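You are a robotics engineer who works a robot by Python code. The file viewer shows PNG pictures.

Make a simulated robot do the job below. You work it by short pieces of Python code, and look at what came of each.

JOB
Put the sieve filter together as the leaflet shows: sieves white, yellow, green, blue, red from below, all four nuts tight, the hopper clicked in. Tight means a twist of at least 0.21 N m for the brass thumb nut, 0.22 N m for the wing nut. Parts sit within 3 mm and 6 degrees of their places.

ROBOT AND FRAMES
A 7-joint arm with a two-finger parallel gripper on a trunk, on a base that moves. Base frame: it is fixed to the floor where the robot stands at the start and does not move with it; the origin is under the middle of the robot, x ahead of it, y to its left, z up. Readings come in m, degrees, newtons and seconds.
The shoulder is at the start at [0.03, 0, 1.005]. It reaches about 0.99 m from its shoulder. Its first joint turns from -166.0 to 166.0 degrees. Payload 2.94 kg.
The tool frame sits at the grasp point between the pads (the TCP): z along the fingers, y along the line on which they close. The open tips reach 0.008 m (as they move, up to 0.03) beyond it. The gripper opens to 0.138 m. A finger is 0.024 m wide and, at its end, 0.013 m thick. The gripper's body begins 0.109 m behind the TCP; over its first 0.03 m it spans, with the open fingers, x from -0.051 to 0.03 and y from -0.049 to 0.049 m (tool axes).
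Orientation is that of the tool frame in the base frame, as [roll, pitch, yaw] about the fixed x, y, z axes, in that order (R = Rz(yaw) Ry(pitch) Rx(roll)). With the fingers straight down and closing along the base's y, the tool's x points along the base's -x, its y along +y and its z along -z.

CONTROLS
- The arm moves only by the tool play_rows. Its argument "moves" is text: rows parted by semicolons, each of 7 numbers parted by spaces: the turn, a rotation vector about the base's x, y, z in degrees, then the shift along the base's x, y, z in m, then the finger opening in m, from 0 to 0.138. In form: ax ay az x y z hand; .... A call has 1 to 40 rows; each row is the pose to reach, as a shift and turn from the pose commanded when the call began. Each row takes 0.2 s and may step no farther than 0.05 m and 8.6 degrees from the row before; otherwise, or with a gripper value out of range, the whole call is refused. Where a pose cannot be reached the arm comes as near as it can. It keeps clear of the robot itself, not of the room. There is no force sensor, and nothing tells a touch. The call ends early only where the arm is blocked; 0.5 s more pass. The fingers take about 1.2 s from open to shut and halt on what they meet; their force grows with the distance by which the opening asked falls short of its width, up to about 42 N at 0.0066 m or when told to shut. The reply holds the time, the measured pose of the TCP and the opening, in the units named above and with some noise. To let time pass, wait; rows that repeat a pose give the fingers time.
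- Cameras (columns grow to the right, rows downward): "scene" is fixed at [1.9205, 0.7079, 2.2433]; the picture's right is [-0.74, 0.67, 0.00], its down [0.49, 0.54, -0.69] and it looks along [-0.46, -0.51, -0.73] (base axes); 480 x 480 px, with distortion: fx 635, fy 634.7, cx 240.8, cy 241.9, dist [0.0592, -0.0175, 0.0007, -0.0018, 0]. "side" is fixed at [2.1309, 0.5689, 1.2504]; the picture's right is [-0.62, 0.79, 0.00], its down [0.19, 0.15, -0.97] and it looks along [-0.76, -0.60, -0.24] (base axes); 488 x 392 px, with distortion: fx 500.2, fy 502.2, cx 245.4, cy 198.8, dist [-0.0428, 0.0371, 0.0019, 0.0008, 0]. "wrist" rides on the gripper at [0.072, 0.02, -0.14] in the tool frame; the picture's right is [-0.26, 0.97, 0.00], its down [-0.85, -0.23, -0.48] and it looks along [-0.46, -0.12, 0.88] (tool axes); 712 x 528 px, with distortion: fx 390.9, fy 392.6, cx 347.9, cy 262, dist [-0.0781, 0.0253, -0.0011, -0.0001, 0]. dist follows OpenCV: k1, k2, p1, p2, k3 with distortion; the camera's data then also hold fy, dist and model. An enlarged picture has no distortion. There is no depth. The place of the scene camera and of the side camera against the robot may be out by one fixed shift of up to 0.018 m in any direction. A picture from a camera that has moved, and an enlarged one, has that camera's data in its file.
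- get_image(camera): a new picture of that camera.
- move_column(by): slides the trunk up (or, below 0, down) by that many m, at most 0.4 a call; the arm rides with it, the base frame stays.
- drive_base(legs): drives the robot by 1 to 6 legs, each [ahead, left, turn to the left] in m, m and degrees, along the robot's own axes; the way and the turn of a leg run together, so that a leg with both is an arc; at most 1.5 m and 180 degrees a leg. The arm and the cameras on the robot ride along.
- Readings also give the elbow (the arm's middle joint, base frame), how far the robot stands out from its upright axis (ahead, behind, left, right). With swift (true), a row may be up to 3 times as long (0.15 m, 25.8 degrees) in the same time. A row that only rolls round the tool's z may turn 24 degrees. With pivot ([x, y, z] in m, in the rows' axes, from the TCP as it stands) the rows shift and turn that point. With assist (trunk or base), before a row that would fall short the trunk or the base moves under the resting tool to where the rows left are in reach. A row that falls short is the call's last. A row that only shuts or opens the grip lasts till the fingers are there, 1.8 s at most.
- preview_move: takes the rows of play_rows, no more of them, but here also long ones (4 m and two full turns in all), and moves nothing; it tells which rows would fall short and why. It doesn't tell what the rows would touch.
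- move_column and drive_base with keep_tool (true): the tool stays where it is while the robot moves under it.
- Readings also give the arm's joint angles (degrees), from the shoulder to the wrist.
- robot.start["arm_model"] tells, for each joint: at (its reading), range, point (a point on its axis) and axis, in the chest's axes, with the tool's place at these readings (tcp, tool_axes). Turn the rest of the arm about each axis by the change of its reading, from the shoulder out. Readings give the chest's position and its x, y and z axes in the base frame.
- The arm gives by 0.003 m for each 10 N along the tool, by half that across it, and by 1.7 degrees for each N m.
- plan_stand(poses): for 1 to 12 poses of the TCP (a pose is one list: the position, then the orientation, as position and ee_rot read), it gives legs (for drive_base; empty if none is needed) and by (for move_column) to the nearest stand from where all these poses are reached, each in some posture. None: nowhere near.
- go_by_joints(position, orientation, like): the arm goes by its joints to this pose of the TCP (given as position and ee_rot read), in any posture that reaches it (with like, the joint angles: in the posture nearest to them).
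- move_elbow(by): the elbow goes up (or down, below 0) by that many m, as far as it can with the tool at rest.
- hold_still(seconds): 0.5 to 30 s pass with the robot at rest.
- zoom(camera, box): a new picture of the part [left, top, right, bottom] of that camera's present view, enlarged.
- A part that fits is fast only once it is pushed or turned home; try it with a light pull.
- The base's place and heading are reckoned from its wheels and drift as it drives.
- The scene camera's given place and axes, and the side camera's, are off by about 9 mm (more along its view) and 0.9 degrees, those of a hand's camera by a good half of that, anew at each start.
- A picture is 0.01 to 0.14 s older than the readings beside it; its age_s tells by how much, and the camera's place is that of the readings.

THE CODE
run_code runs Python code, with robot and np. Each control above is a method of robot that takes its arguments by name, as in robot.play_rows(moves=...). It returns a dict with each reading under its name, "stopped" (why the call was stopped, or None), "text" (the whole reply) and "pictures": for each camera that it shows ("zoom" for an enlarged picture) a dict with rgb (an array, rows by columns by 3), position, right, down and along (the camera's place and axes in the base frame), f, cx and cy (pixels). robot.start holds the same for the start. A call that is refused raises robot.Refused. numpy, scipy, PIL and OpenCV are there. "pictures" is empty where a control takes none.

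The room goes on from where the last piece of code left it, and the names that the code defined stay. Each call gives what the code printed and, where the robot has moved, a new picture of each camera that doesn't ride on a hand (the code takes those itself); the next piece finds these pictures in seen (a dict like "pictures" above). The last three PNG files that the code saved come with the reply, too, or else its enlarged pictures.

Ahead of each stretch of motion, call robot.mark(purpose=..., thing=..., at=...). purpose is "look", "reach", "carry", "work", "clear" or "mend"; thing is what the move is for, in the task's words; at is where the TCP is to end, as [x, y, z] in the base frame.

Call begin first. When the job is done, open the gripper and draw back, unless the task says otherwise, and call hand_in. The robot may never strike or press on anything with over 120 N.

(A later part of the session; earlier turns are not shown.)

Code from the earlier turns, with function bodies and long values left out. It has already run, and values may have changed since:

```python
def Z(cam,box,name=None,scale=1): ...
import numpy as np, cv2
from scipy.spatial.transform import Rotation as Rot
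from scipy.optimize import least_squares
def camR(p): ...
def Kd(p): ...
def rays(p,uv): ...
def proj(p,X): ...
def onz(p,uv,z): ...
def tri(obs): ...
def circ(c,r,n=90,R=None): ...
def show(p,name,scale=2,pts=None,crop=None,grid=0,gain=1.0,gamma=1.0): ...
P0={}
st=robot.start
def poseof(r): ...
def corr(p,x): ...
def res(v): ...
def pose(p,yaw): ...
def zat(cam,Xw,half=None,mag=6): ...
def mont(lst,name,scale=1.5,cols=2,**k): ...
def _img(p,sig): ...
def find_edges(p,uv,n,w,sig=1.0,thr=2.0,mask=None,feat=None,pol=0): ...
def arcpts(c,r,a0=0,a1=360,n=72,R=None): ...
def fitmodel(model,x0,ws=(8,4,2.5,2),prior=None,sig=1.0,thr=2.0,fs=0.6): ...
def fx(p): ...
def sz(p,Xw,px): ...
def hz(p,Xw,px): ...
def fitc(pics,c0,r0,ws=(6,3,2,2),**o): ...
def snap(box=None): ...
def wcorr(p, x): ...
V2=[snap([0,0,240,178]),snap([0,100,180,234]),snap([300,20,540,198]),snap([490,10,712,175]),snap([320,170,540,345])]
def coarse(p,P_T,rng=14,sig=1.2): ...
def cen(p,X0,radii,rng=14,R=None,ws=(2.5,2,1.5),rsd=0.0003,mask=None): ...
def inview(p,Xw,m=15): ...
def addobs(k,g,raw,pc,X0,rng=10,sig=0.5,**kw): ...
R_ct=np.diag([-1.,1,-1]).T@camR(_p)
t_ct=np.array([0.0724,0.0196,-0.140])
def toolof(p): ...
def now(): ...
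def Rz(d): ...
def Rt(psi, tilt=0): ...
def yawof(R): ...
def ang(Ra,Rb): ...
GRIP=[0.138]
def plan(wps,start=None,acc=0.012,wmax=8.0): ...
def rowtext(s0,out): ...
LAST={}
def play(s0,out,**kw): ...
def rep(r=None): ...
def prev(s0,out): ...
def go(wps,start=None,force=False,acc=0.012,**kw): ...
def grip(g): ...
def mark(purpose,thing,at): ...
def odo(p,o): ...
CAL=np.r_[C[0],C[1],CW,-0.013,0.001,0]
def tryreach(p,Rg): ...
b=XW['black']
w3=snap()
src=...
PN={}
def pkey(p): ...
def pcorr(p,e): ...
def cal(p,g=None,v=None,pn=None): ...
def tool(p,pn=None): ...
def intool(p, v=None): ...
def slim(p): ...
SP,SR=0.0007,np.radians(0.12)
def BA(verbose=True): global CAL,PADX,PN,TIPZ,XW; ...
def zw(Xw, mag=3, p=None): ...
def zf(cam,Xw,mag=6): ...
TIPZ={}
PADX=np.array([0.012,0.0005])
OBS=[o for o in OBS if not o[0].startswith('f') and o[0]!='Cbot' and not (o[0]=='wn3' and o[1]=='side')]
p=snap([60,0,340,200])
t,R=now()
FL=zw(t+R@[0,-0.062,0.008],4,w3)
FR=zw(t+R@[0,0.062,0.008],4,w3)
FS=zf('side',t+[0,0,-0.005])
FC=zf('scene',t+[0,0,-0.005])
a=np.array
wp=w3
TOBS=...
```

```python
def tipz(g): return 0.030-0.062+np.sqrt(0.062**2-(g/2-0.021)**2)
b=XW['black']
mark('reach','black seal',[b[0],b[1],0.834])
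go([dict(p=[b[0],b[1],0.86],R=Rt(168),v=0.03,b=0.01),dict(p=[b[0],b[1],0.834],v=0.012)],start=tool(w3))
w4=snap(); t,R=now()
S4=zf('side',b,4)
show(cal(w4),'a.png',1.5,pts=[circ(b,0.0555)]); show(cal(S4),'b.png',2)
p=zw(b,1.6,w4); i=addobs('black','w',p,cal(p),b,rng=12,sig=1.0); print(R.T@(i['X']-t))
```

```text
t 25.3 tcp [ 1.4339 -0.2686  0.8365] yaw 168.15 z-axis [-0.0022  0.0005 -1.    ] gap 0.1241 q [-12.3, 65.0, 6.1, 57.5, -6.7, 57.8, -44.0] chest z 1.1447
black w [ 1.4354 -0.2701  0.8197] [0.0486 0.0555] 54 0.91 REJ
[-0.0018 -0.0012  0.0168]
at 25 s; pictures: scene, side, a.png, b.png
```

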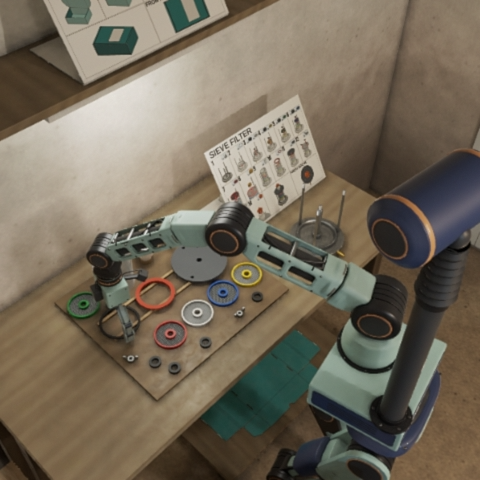

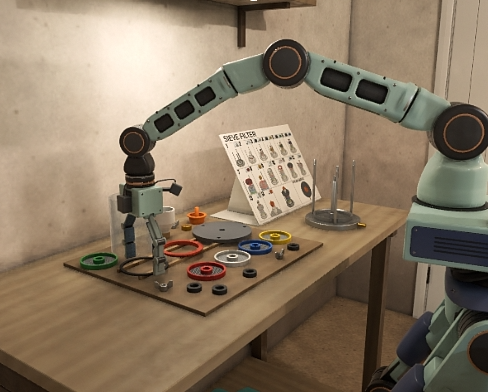

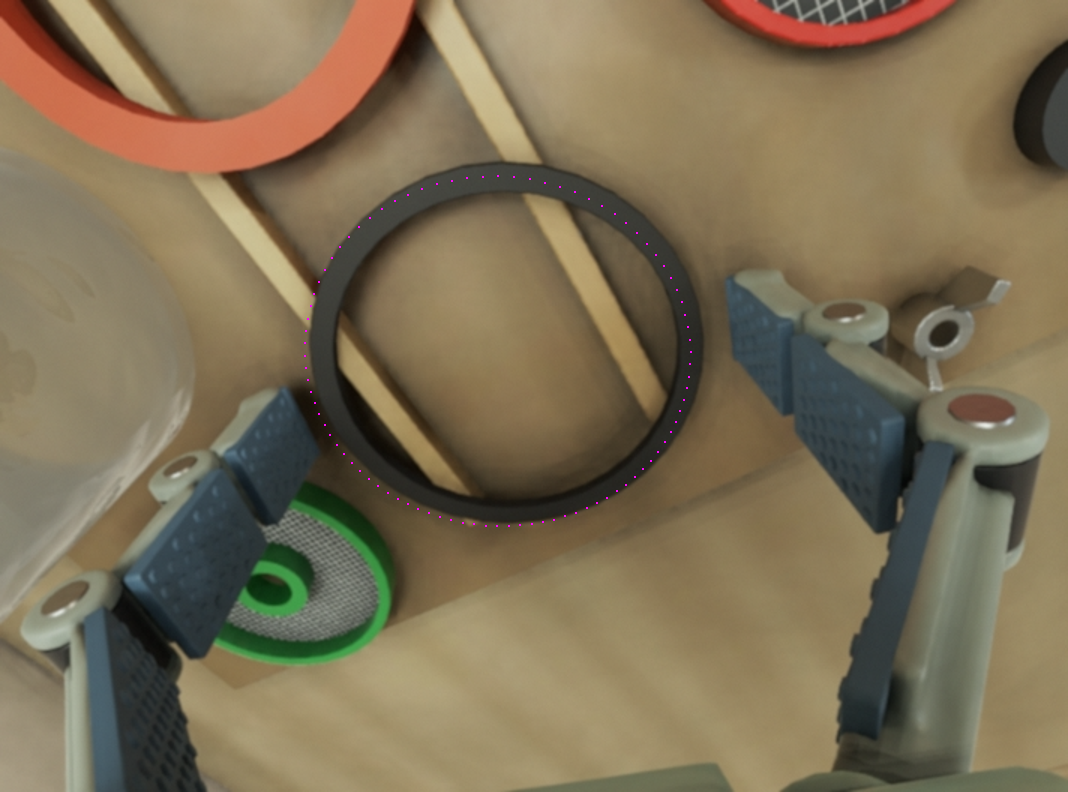

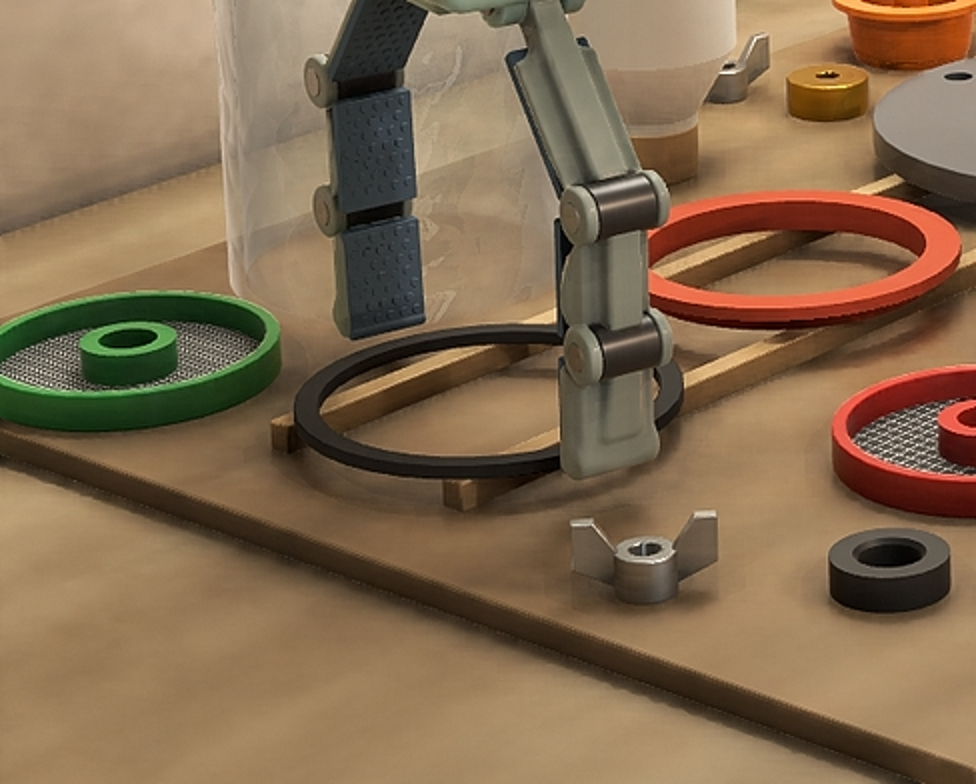

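```python
src=r'''
def locate(pics,X0,circles,ws=(8,4,2,2),rng=0,tilt=False,prior_z=None,Rn=None):
    """circles: list of (r,dz[,a0,a1]); pics calibrated. returns 3D centre (+ tilt rotvec)"""
    if isinstance(pics,dict): pics=[pics]
    X0=np.array(X0,float); Rn=np.eye(3) if Rn is None else Rn
    def m(x):
        R=Rot.from_rotvec([x[3],x[4],0]).as_matrix()@Rn if tilt else Rn
        return [(p,*arcpts(x[:3]+R@[0,0,c[1]],c[0],*(c[2:4] if len(c)>2 else (0,360)),n=72,R=R)) for p in pics for c in circles]
    if rng:
        off=coarse(pics[0],[it[1:] for it in m(np.r_[X0,0,0]) if it[0] is pics[0]],rng)
        X0=onz(pics[0],proj(pics[0],X0)+off,X0[2])[0]
    pr=None if prior_z is None else (lambda x:[(x[2]-X0[2])/prior_z])
    x,i=fitmodel(m,np.r_[X0,0,0] if tilt else X0,ws,prior=pr)
    i['pts']=[it[1] for it in m(x)][:len(circles)]
    return x,i
'''
open('lib6.py','w').write(src); exec(src)
t,R=now()
x,i=locate(cal(p),b+[0,0.002,0.003],[(0.0487,0),(0.0555,0)],ws=(10,6,3,2))
print(x,i['n'],i['inl'],'in tool',R.T@(x-t))
show(cal(p),'a.png',1.5,pts=i['pts'])
print(LAST['r']['position'])
```

```text
[ 1.4337 -0.2684  0.8225] 128 0.9296875 in tool [0.0002 0.0001 0.014 ]
[1.4338, -0.2689, 0.8362]
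at 25 s; pictures: a.png
```

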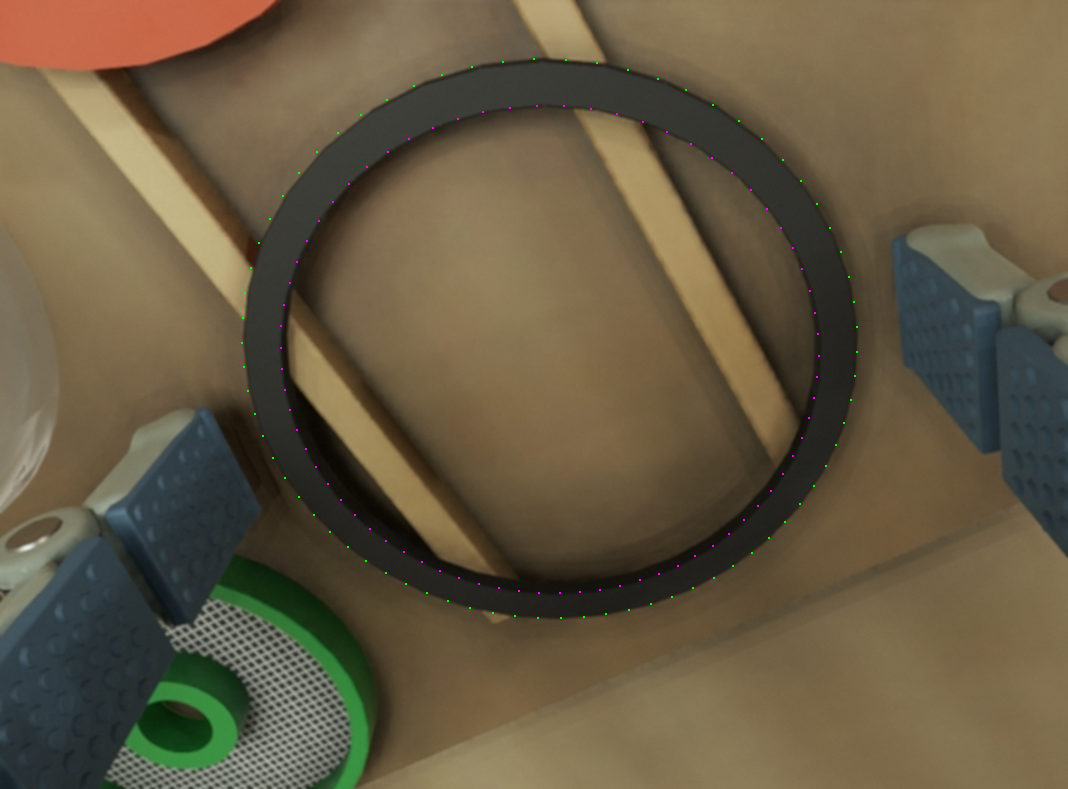

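```python
src=r'''
RDG=[]
def setcur(t=None,R=None):
    global CUR
    CUR=(np.array(CUR[0] if t is None else t,float),CUR[1] if R is None else R)
def reading(): return toolof(robot.get_image(camera='wrist')['pictures']['wrist'])
def now(): return CUR[0].copy(),CUR[1].copy()
def snap(box=None):
    r=robot.get_image(camera='wrist') if box is None else robot.zoom(camera='wrist',box=[int(round(b)) for b in box])
    p=r['pictures']['wrist' if box is None else 'zoom']
    p['raw']=slim(p); t,R=CUR
    p['position']=t+R@t_ct; p['right'],p['down'],p['along']=(R@R_ct).T
    return p
def play(s0,out,**kw):
    for k in range(0,len(out),40):
        part=out[k:k+40]
        r=robot.play_rows(moves=rowtext(s0,part),**kw); LAST['r']=r; GRIP[0]=part[-1][2]
        if r['stopped']:
            print('STOPPED',r['stopped']); setcur(*reading()); break
        s0=part[-1][:2]; setcur(*s0)
    return r
def rep(r=None):
    r=r or LAST['r']; t,R=reading(); d=(t-CUR[0])*1e3; da=ang(CUR[1],R); RDG.append((CUR[0].copy(),yawof(CUR[1]),d,da))
    print('t',r['t'],'cmd',CUR[0],'yaw %.1f'%yawof(CUR[1]),'| read-cmd mm',np.round(d,1),'deg',np.round(da,2),'gap',r['finger_gap'],'q',r['joint angles'],'chest',r['chest position'][2])
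    extra=r['text'].split('chest axes')[-1].split('\n')[1:]
    if extra: print(extra)
def T(X): return (np.array(X)-CUR[0])@CUR[1]
def Wd(x): return CUR[0]+np.array(x)@CUR[1].T
'''
open('lib7.py','w').write(src); exec(src)
Rn=Rot.from_rotvec([0.001,0.0025,0]).as_matrix()@Rt(168.05); print(Rn[:,2])
CUR=(np.array([b[0],b[1],0.8338]),Rn)
mark('reach','black seal',CUR[0])
grip(0.107)
p=zw(b,1.6); x,i=locate(cal(p),b,[(0.0487,0),(0.0555,0)],ws=(6,3,2),tilt=True); print(T(x[:3]),np.degrees(x[3:]),i['inl'])
show(cal(p),'a.png',1.5,pts=i['pts']); S4=zf('side',b,5); show(S4,'b.png',2)
```

```text
[-0.0025  0.001  -1.    ]
t 25.8 cmd [ 1.4359 -0.2723  0.8338] yaw 168.0 | read-cmd mm [-1.9  3.7  3. ] deg [-0.04 -0.03  0.1 ] gap 0.1102 q [-12.3, 65.0, 6.1, 57.5, -6.7, 57.8, -44.0] chest 1.1447
[0.0002 0.0001 0.0141] [0.1338 0.0175] 0.9112903225806451
at 26 s; pictures: scene, side, a.png, b.png
```

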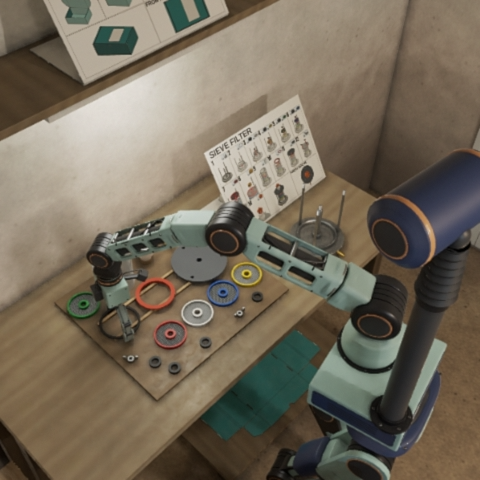

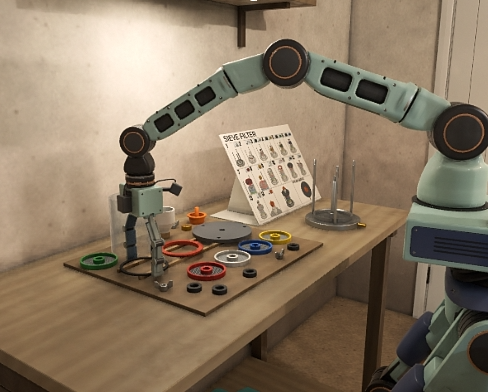

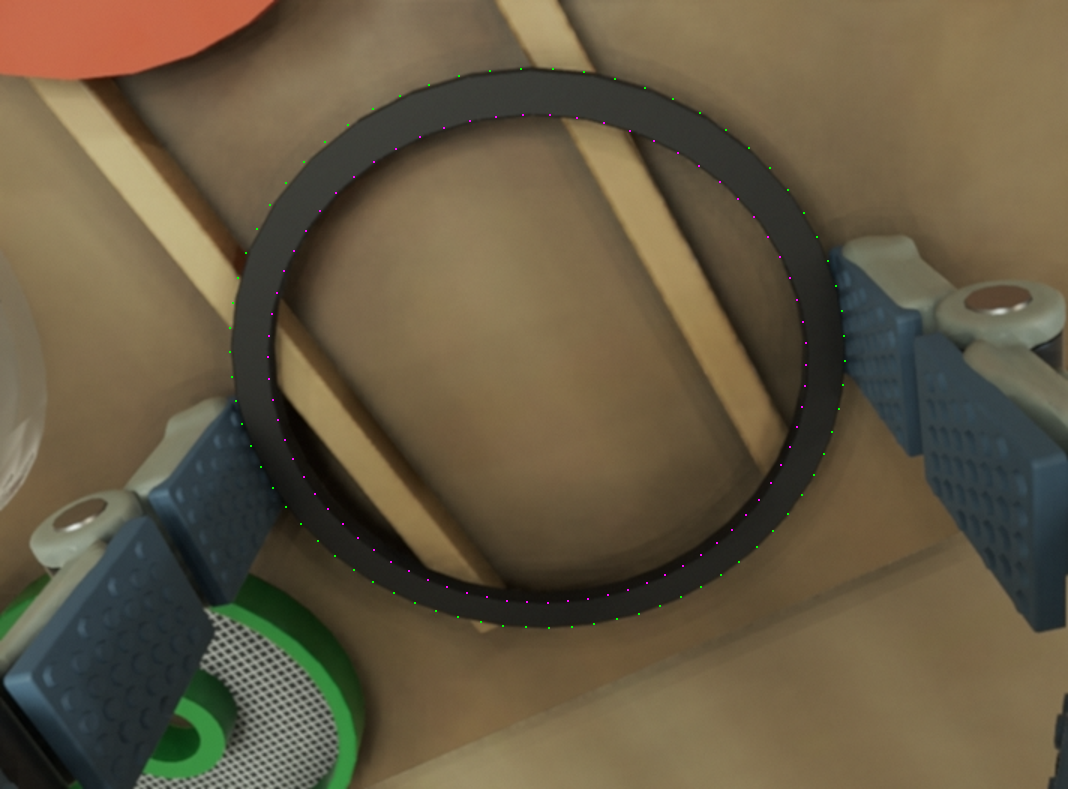

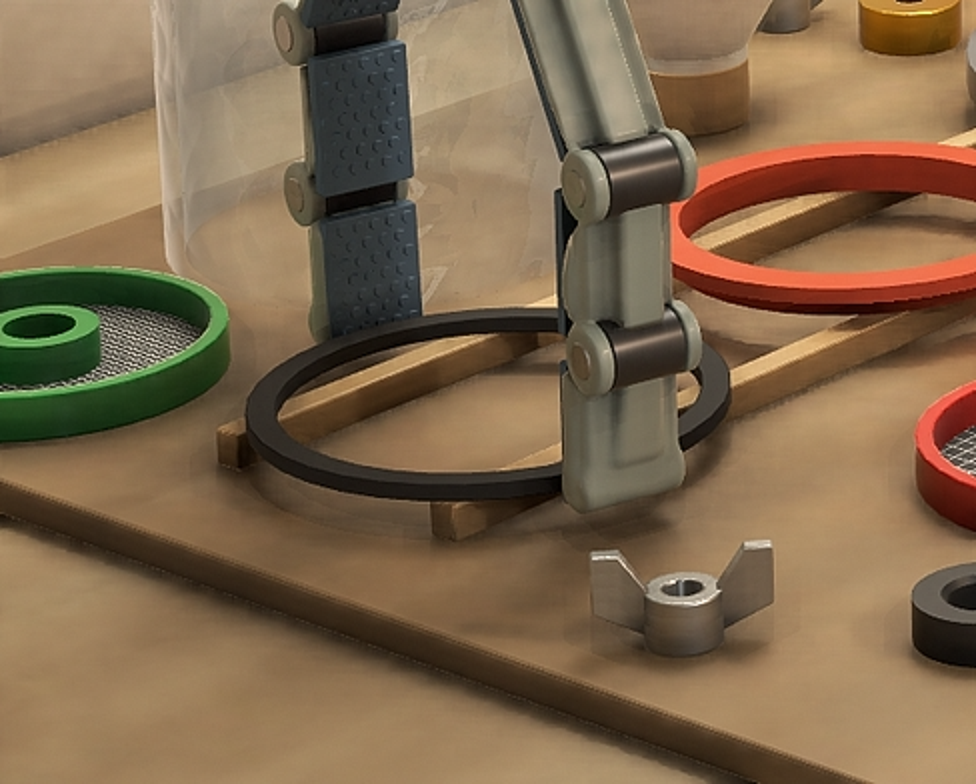

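```python
SC=np.array([0.7928,-0.1391]); PSI=93.8
mark('carry','black seal',[SC[0],SC[1],0.85])
t,R=now()
go([dict(p=t+[0,0.004,0.07],v=0.03,b=0.04),dict(p=[1.25,-0.19,1.04],R=Rt(140),b=0.15),dict(p=[0.86,-0.139,1.05],R=Rt(PSI),b=0.05),dict(p=[SC[0],SC[1],1.035])])
w5=snap()
def standpts():
    c=np.r_[SC,0]
    return [circ(c+[0,0,0.829],0.0607),np.array([XW[k] for k in('Atop','Btop','Ctop','Mtop')]),circ(c+[0,0,0.8166],0.085)]
show(cal(w5),'a.png',2,pts=standpts(),grid=50)
```

```text
t 30.8 cmd [ 0.7928 -0.1391  1.035 ] yaw 93.8 | read-cmd mm [-2.1  3.7  0.9] deg [-0.23  0.07 -0.14] gap 0.1102 q [37.0, 29.9, -20.1, 89.6, 11.2, 62.2, -47.8] chest 1.1448
at 31 s; pictures: scene, side, a.png
```

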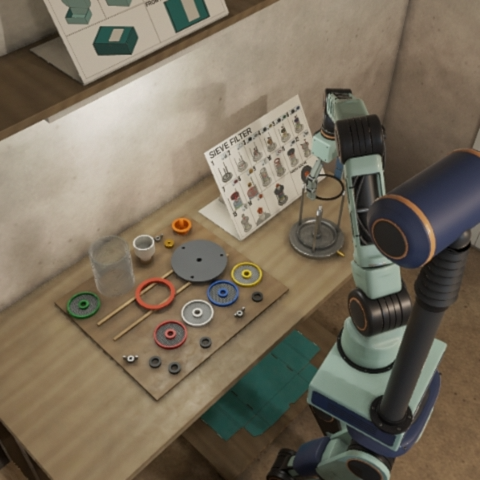

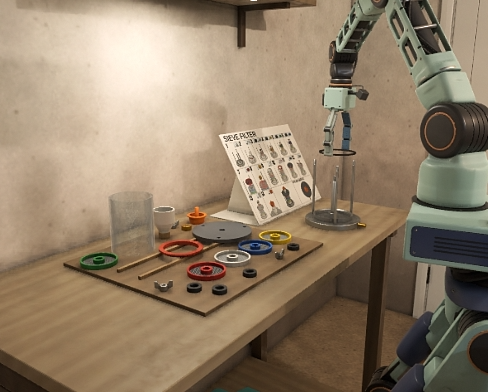

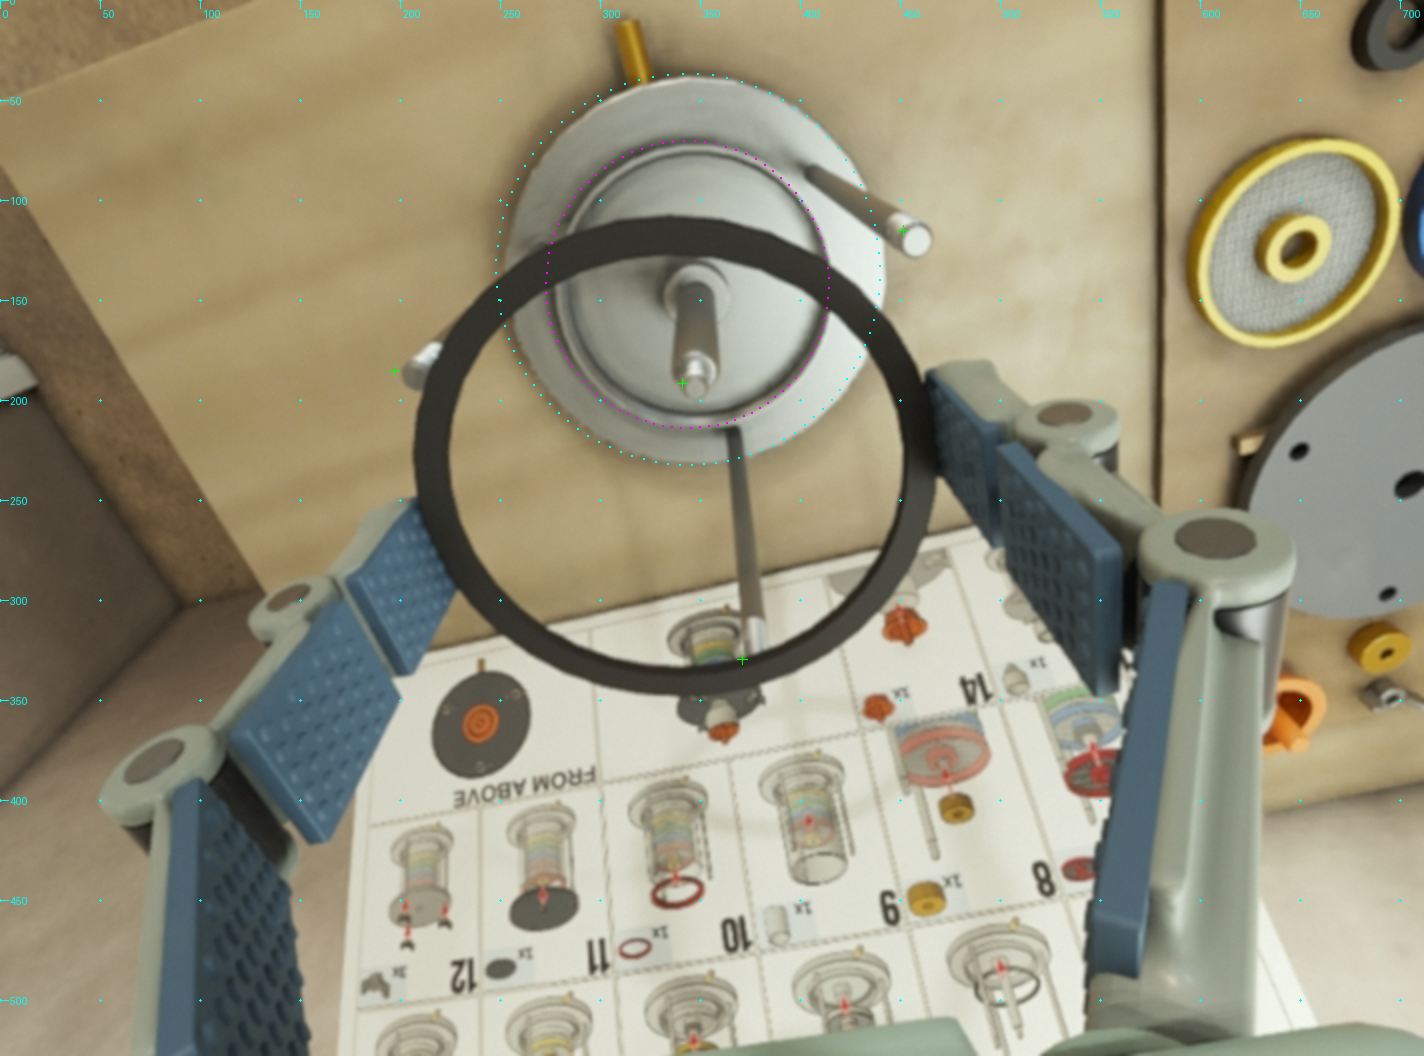

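```python
V5=[snap([230,20,470,240]),snap([300,130,420,220]),snap([400,75,520,165]),snap([160,135,280,225]),snap([320,270,440,360]),snap([560,50,712,200]),snap([590,200,712,380])]
mont([show(V5[i],None,1,grid=50) for i in (1,2,3,4)],'a.png')
show(V5[0],'b.png',2,grid=50)
t,R=now()
S5=zf('side',t+[0,0,-0.03]); C5=zf('scene',t+[0,0,-0.03])
mont([show(S5,None,1.5,grid=50),show(C5,None,1.5,grid=50)],'c.png')
```

```text
at 31 s; pictures: a.png, b.png, c.png
```

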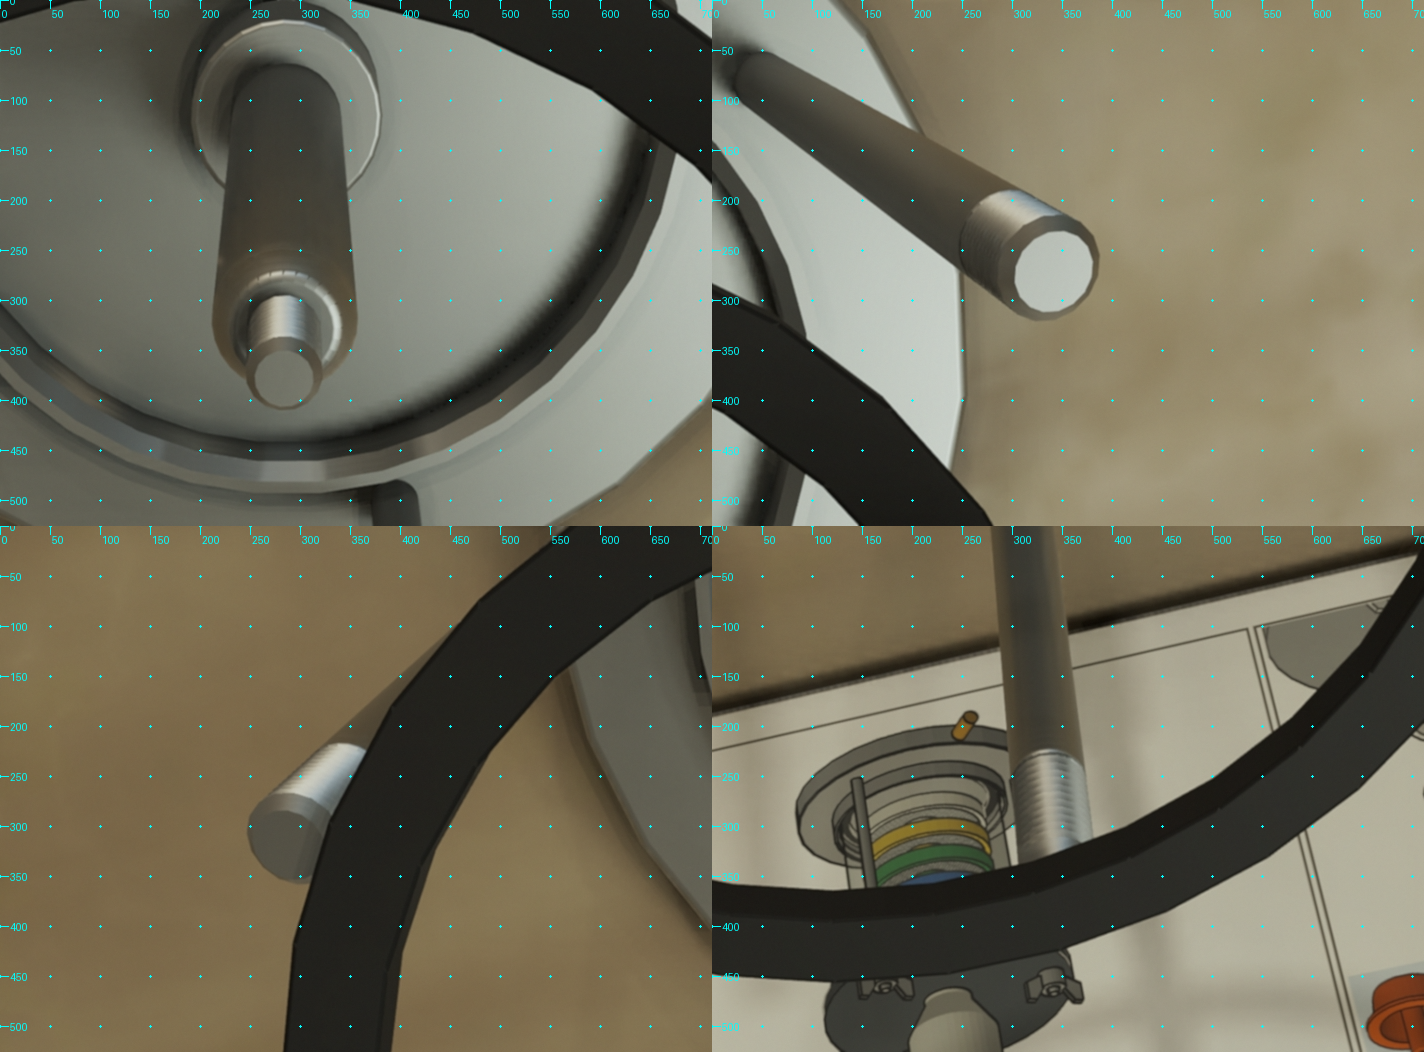

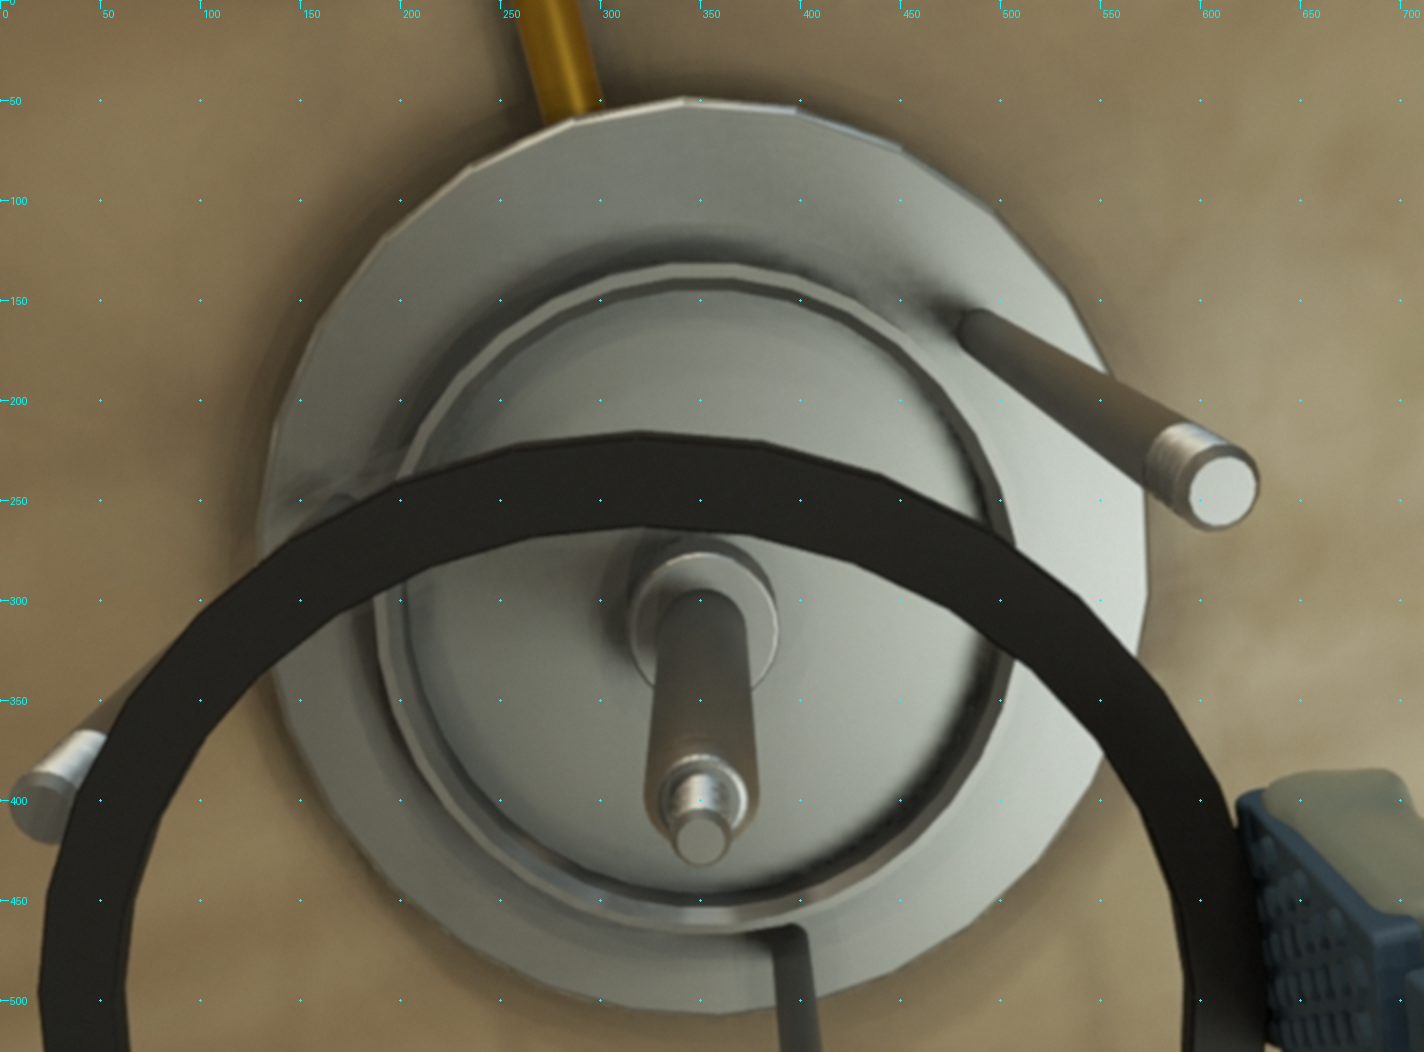

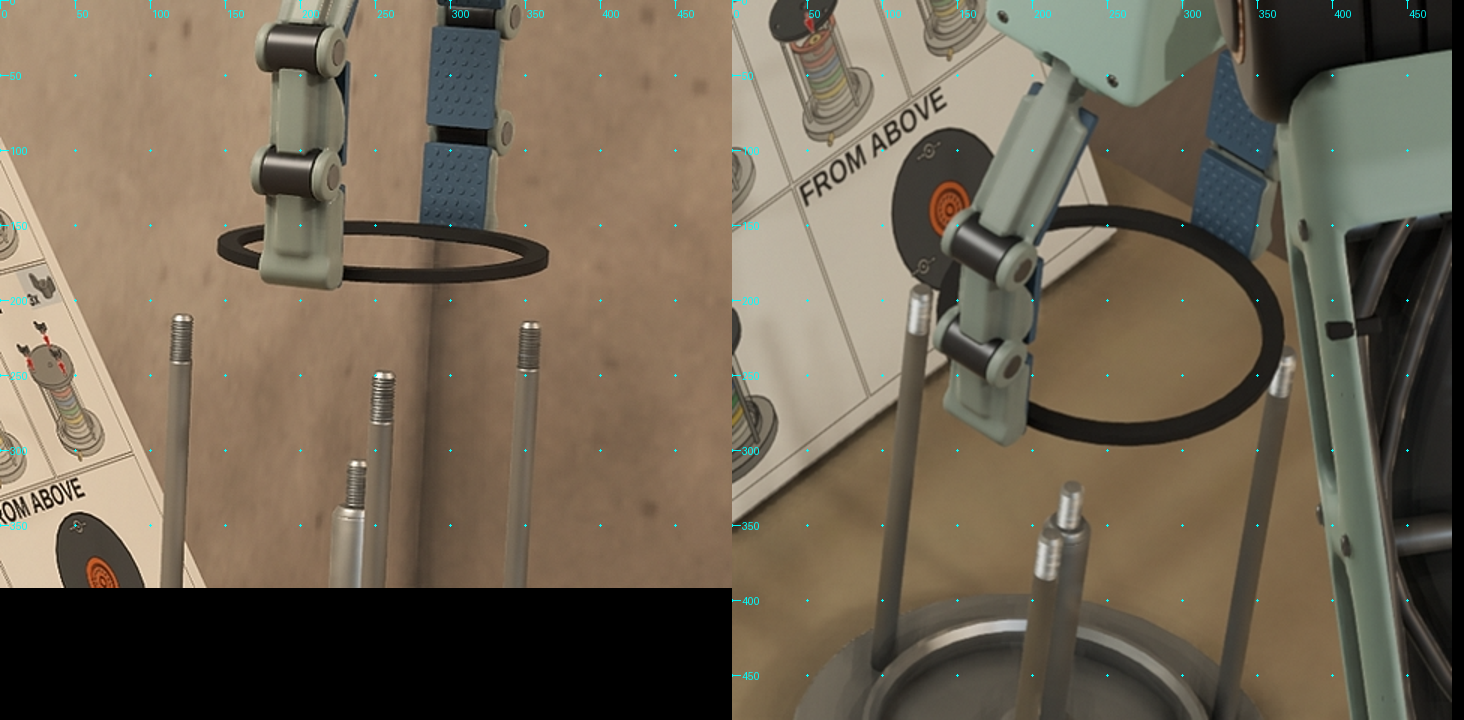

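```python
SP=0.002
for k,p,uv in [('Mtop',V5[1],(283.5,378)),('Ctop',V5[2],(341.5,270.5)),('Btop',V5[3],(283,319))]:
    pc=cal(p); X0=onz(pc,[uv],XW[k][2])[0]; u,i=cen(pc,X0,[0.0029],rng=0,ws=(4,3,2),rsd=0.001); print(k,u,i['r'],i['inl'],i['n']); OBS.append((k,'w',p,u,1.0))
for k,p,uv in [('Atop',S5,(122,210.3)),('Btop',S5,(353.5,215.3)),('Ctop',S5,(256.3,248.3)),('Mtop',S5,(238,307.8))]: OBS.append((k,'side',p,np.array(uv),0.7))
for k,p,uv in [('Atop',C5,(126,194)),('Ctop',C5,(212.3,356)),('Mtop',C5,(226.7,324.7))]: OBS.append((k,'scene',p,np.array(uv),0.7))
sh=np.array([0.003,-0.002,0])
for k,p in [('yellow',V5[5]),('lhB',V5[6]),('lhA',V5[6]),('thumb',V5[6])]:
    if inview(cal(p),XW[k]): addobs(k,'w',p,cal(p),XW[k]+sh,rng=14,sig=0.8)
s=BA()
for k in ('Mtop','Atop','Btop','Ctop','Abot','white','black','lid'): print(k,XW[k])
tips=np.array([XW[k] for k in ('Atop','Btop','Ctop')]); c=tips.mean(0); print(c,np.linalg.norm(tips-c,axis=1),np.degrees(np.arctan2(*(tips-c)[:,1::-1].T)))
print(tool(w5))
```

```text
Mtop [283.6312 378.3604] [0.003] 1.0 61
Ctop [341.2116 271.4072] [0.003] 1.0 54
Btop [286.7141 318.8779] [0.003] 0.8 45
yellow w [ 1.0632 -0.1701  0.8189] [0.0084 0.014 ] 106 1.0 
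lhB w [ 1.0747 -0.2678  0.8259] [0.0048] 39 1.0 
lhA w [ 1.1409 -0.3665  0.8259] [0.0048] 45 1.0 
thumb w [ 1.1568 -0.4165  0.82  ] [0.0039] 49 1.0 
cost 48.317788796923715 179
CW mm [ 4.7736 -1.9237  5.7864] [0.3649 0.5715 1.1031] deg [-0.1897 -0.0454 -0.362 ] [0.0914 0.1056 0.0994]
tipz {124: np.float64(0.01449333059542432), 138: np.float64(0.0073768447525795425)} [0.0121 0.0009]
  pose (np.float64(0.3592), np.float64(-0.1522), np.float64(1.2081)) [0.38 0.07 0.01] [ 0.03 -0.01  0.01]
  pose (np.float64(0.8076), np.float64(-0.0656), np.float64(1.175)) [-2.95  2.06 -0.4 ] [-0.24 -0.06 -0.2 ]
  pose (np.float64(1.0413), np.float64(-0.0664), np.float64(1.3486)) [ 0.11 -0.09  0.01] [-0.01 -0.01  0.02]
  pose (np.float64(1.3714), np.float64(-0.2384), np.float64(1.0538)) [ 0.56 -2.33 -0.62] [ 0.05 -0.03 -0.09]
bad []
Mtop [ 0.7936 -0.1394  0.9478]
Atop [ 0.7975 -0.2084  0.9907]
Btop [ 0.7316 -0.1092  0.9907]
Ctop [ 0.8509 -0.1011  0.9907]
Abot [ 0.7972 -0.2086  0.8167]
white [ 1.2575 -0.1563  0.8189]
black [ 1.4359 -0.2723  0.8197]
lid [ 1.1339 -0.2986  0.8258]
[ 0.7933 -0.1396  0.9907] [0.069  0.0688 0.0692] [-86.5335 153.7772  33.7422]
(array([ 0.7898, -0.137 ,  1.0346]), array([[-0.0629,  0.998 ,  0.001 ],
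       [ 0.998 ,  0.0629, -0.0041],
       [-0.0042,  0.0007, -1.    ]]))
at 31 s; pictures: none, as the robot has not moved
```

```python
SC=np.array([0.7935,-0.1395]); PSI=93.7
pics=[cal(V5[0]),cal(V2[0]),cal(P0['wr_stand'],'w0'),cal(P0['sc_stand']),cal(P0['si_stand'])]
for nm,r0,z0 in [('collar out',0.0607,0.8295),('collar in',0.0582,0.8295),('disc',0.0845,0.8167),('boss',0.0135,0.831)]:
    m=lambda x:[(p,*arcpts([SC[0],SC[1],x[1]],x[0],n=90)) for p in pics]
    x,i=fitmodel(m,[r0,z0],(2.5,2,1.5)); print(nm,x,i['n'],round(i['inl'],2))
    globals()['g_'+nm.replace(' ','_')]=x
pts=[circ(np.r_[SC,g[1]],g[0]) for g in (g_collar_out,g_collar_in,g_disc,g_boss)]
mont([show(p,None,1.4,pts=pts) for p in (pics[0],pics[3],pics[4])],'a.png')
p=snap([170,60,520,370]); x,i=locate(intool(p),[0.0002,0.0001,0.0141],[(0.0487,0),(0.0555,0)],ws=(6,3,2),tilt=True); print('ring in tool',x[:3],np.degrees(x[3:]),i['inl'])
```

```text
collar out [0.0603 0.8285] 232 0.91
collar in [0.0582 0.8286] 276 0.85
disc [0.0844 0.8163] 224 0.84
boss [0.0137 0.8313] 234 0.74
ring in tool [0.0002 0.0001 0.0147] [ 0.1507 -0.4761] 0.8888888888888888
at 31 s; pictures: a.png
```

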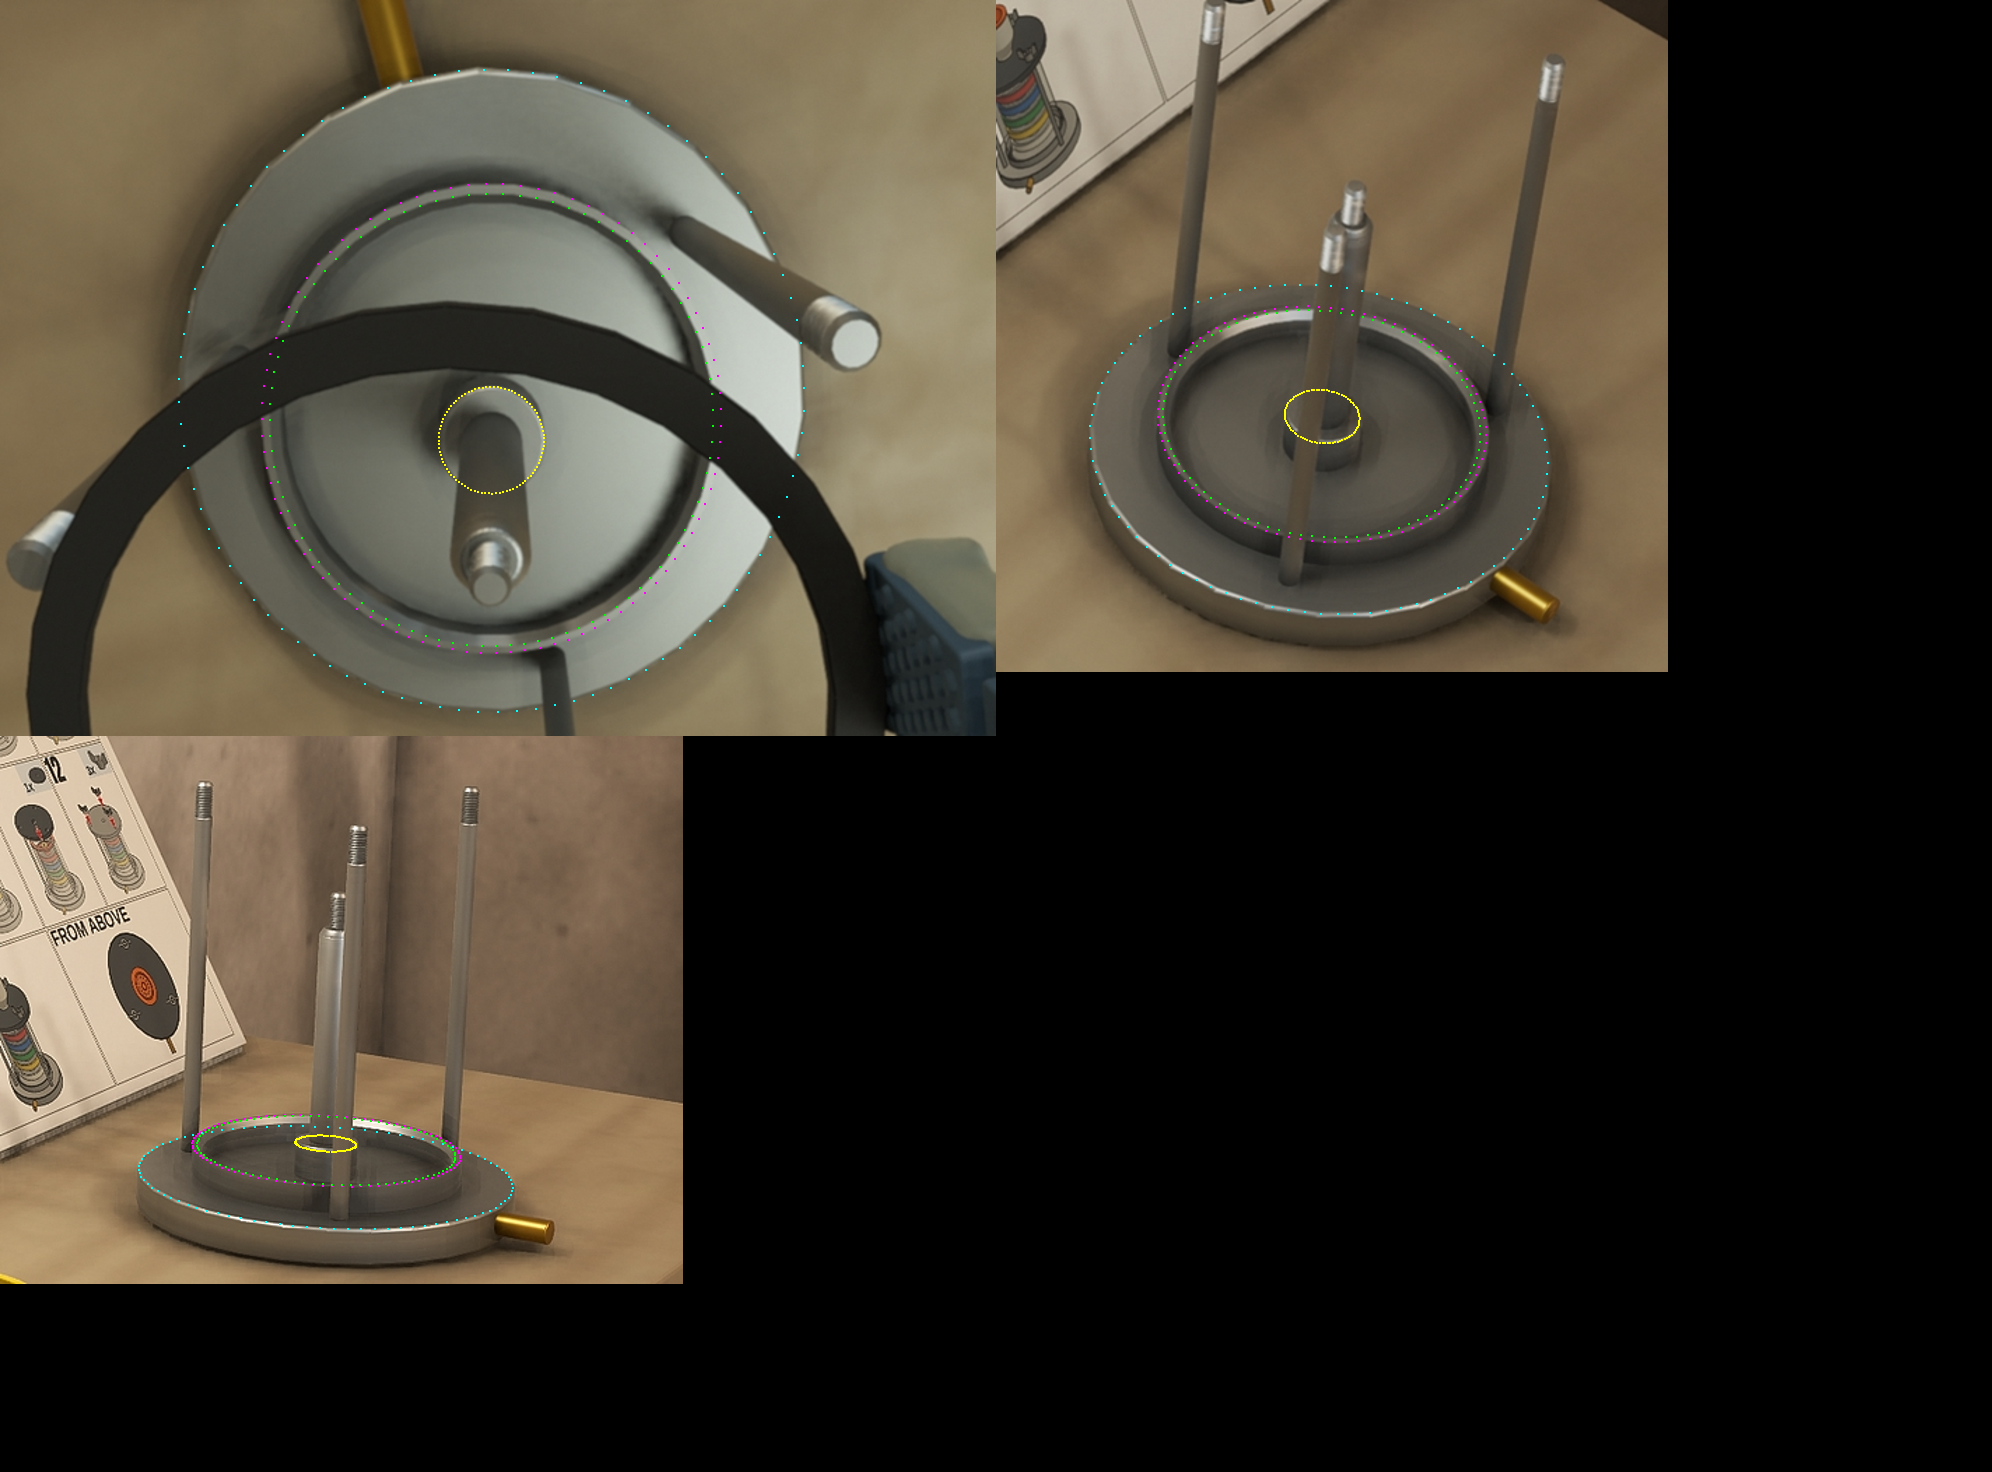

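```python
setcur(*tool(w5))
go([dict(p=[SC[0],SC[1],1.015],R=Rt(PSI),v=0.015,b=0.005),dict(p=[SC[0],SC[1],0.868],v=0.028)])
w6=snap(); p6=snap([170,40,530,340])
pts=[circ(np.r_[SC,g[1]],g[0]) for g in (g_collar_out,g_collar_in,g_disc,g_boss)]
show(cal(p6),'a.png',2,pts=pts); show(cal(w6),'b.png',1.5,pts=pts)
show(zf('side',np.r_[SC,0.92],3.5),'c.png',2)
```

```text
t 32.9 cmd [ 0.7935 -0.1395  0.868 ] yaw 93.7 | read-cmd mm [1.4 1.9 2. ] deg [-0.2   0.02 -0.09] gap 0.1102 q [39.8, 44.2, -15.3, 95.8, 16.0, 42.0, -50.8] chest 1.1449
at 33 s; pictures: scene, side, a.png, b.png, c.png
```

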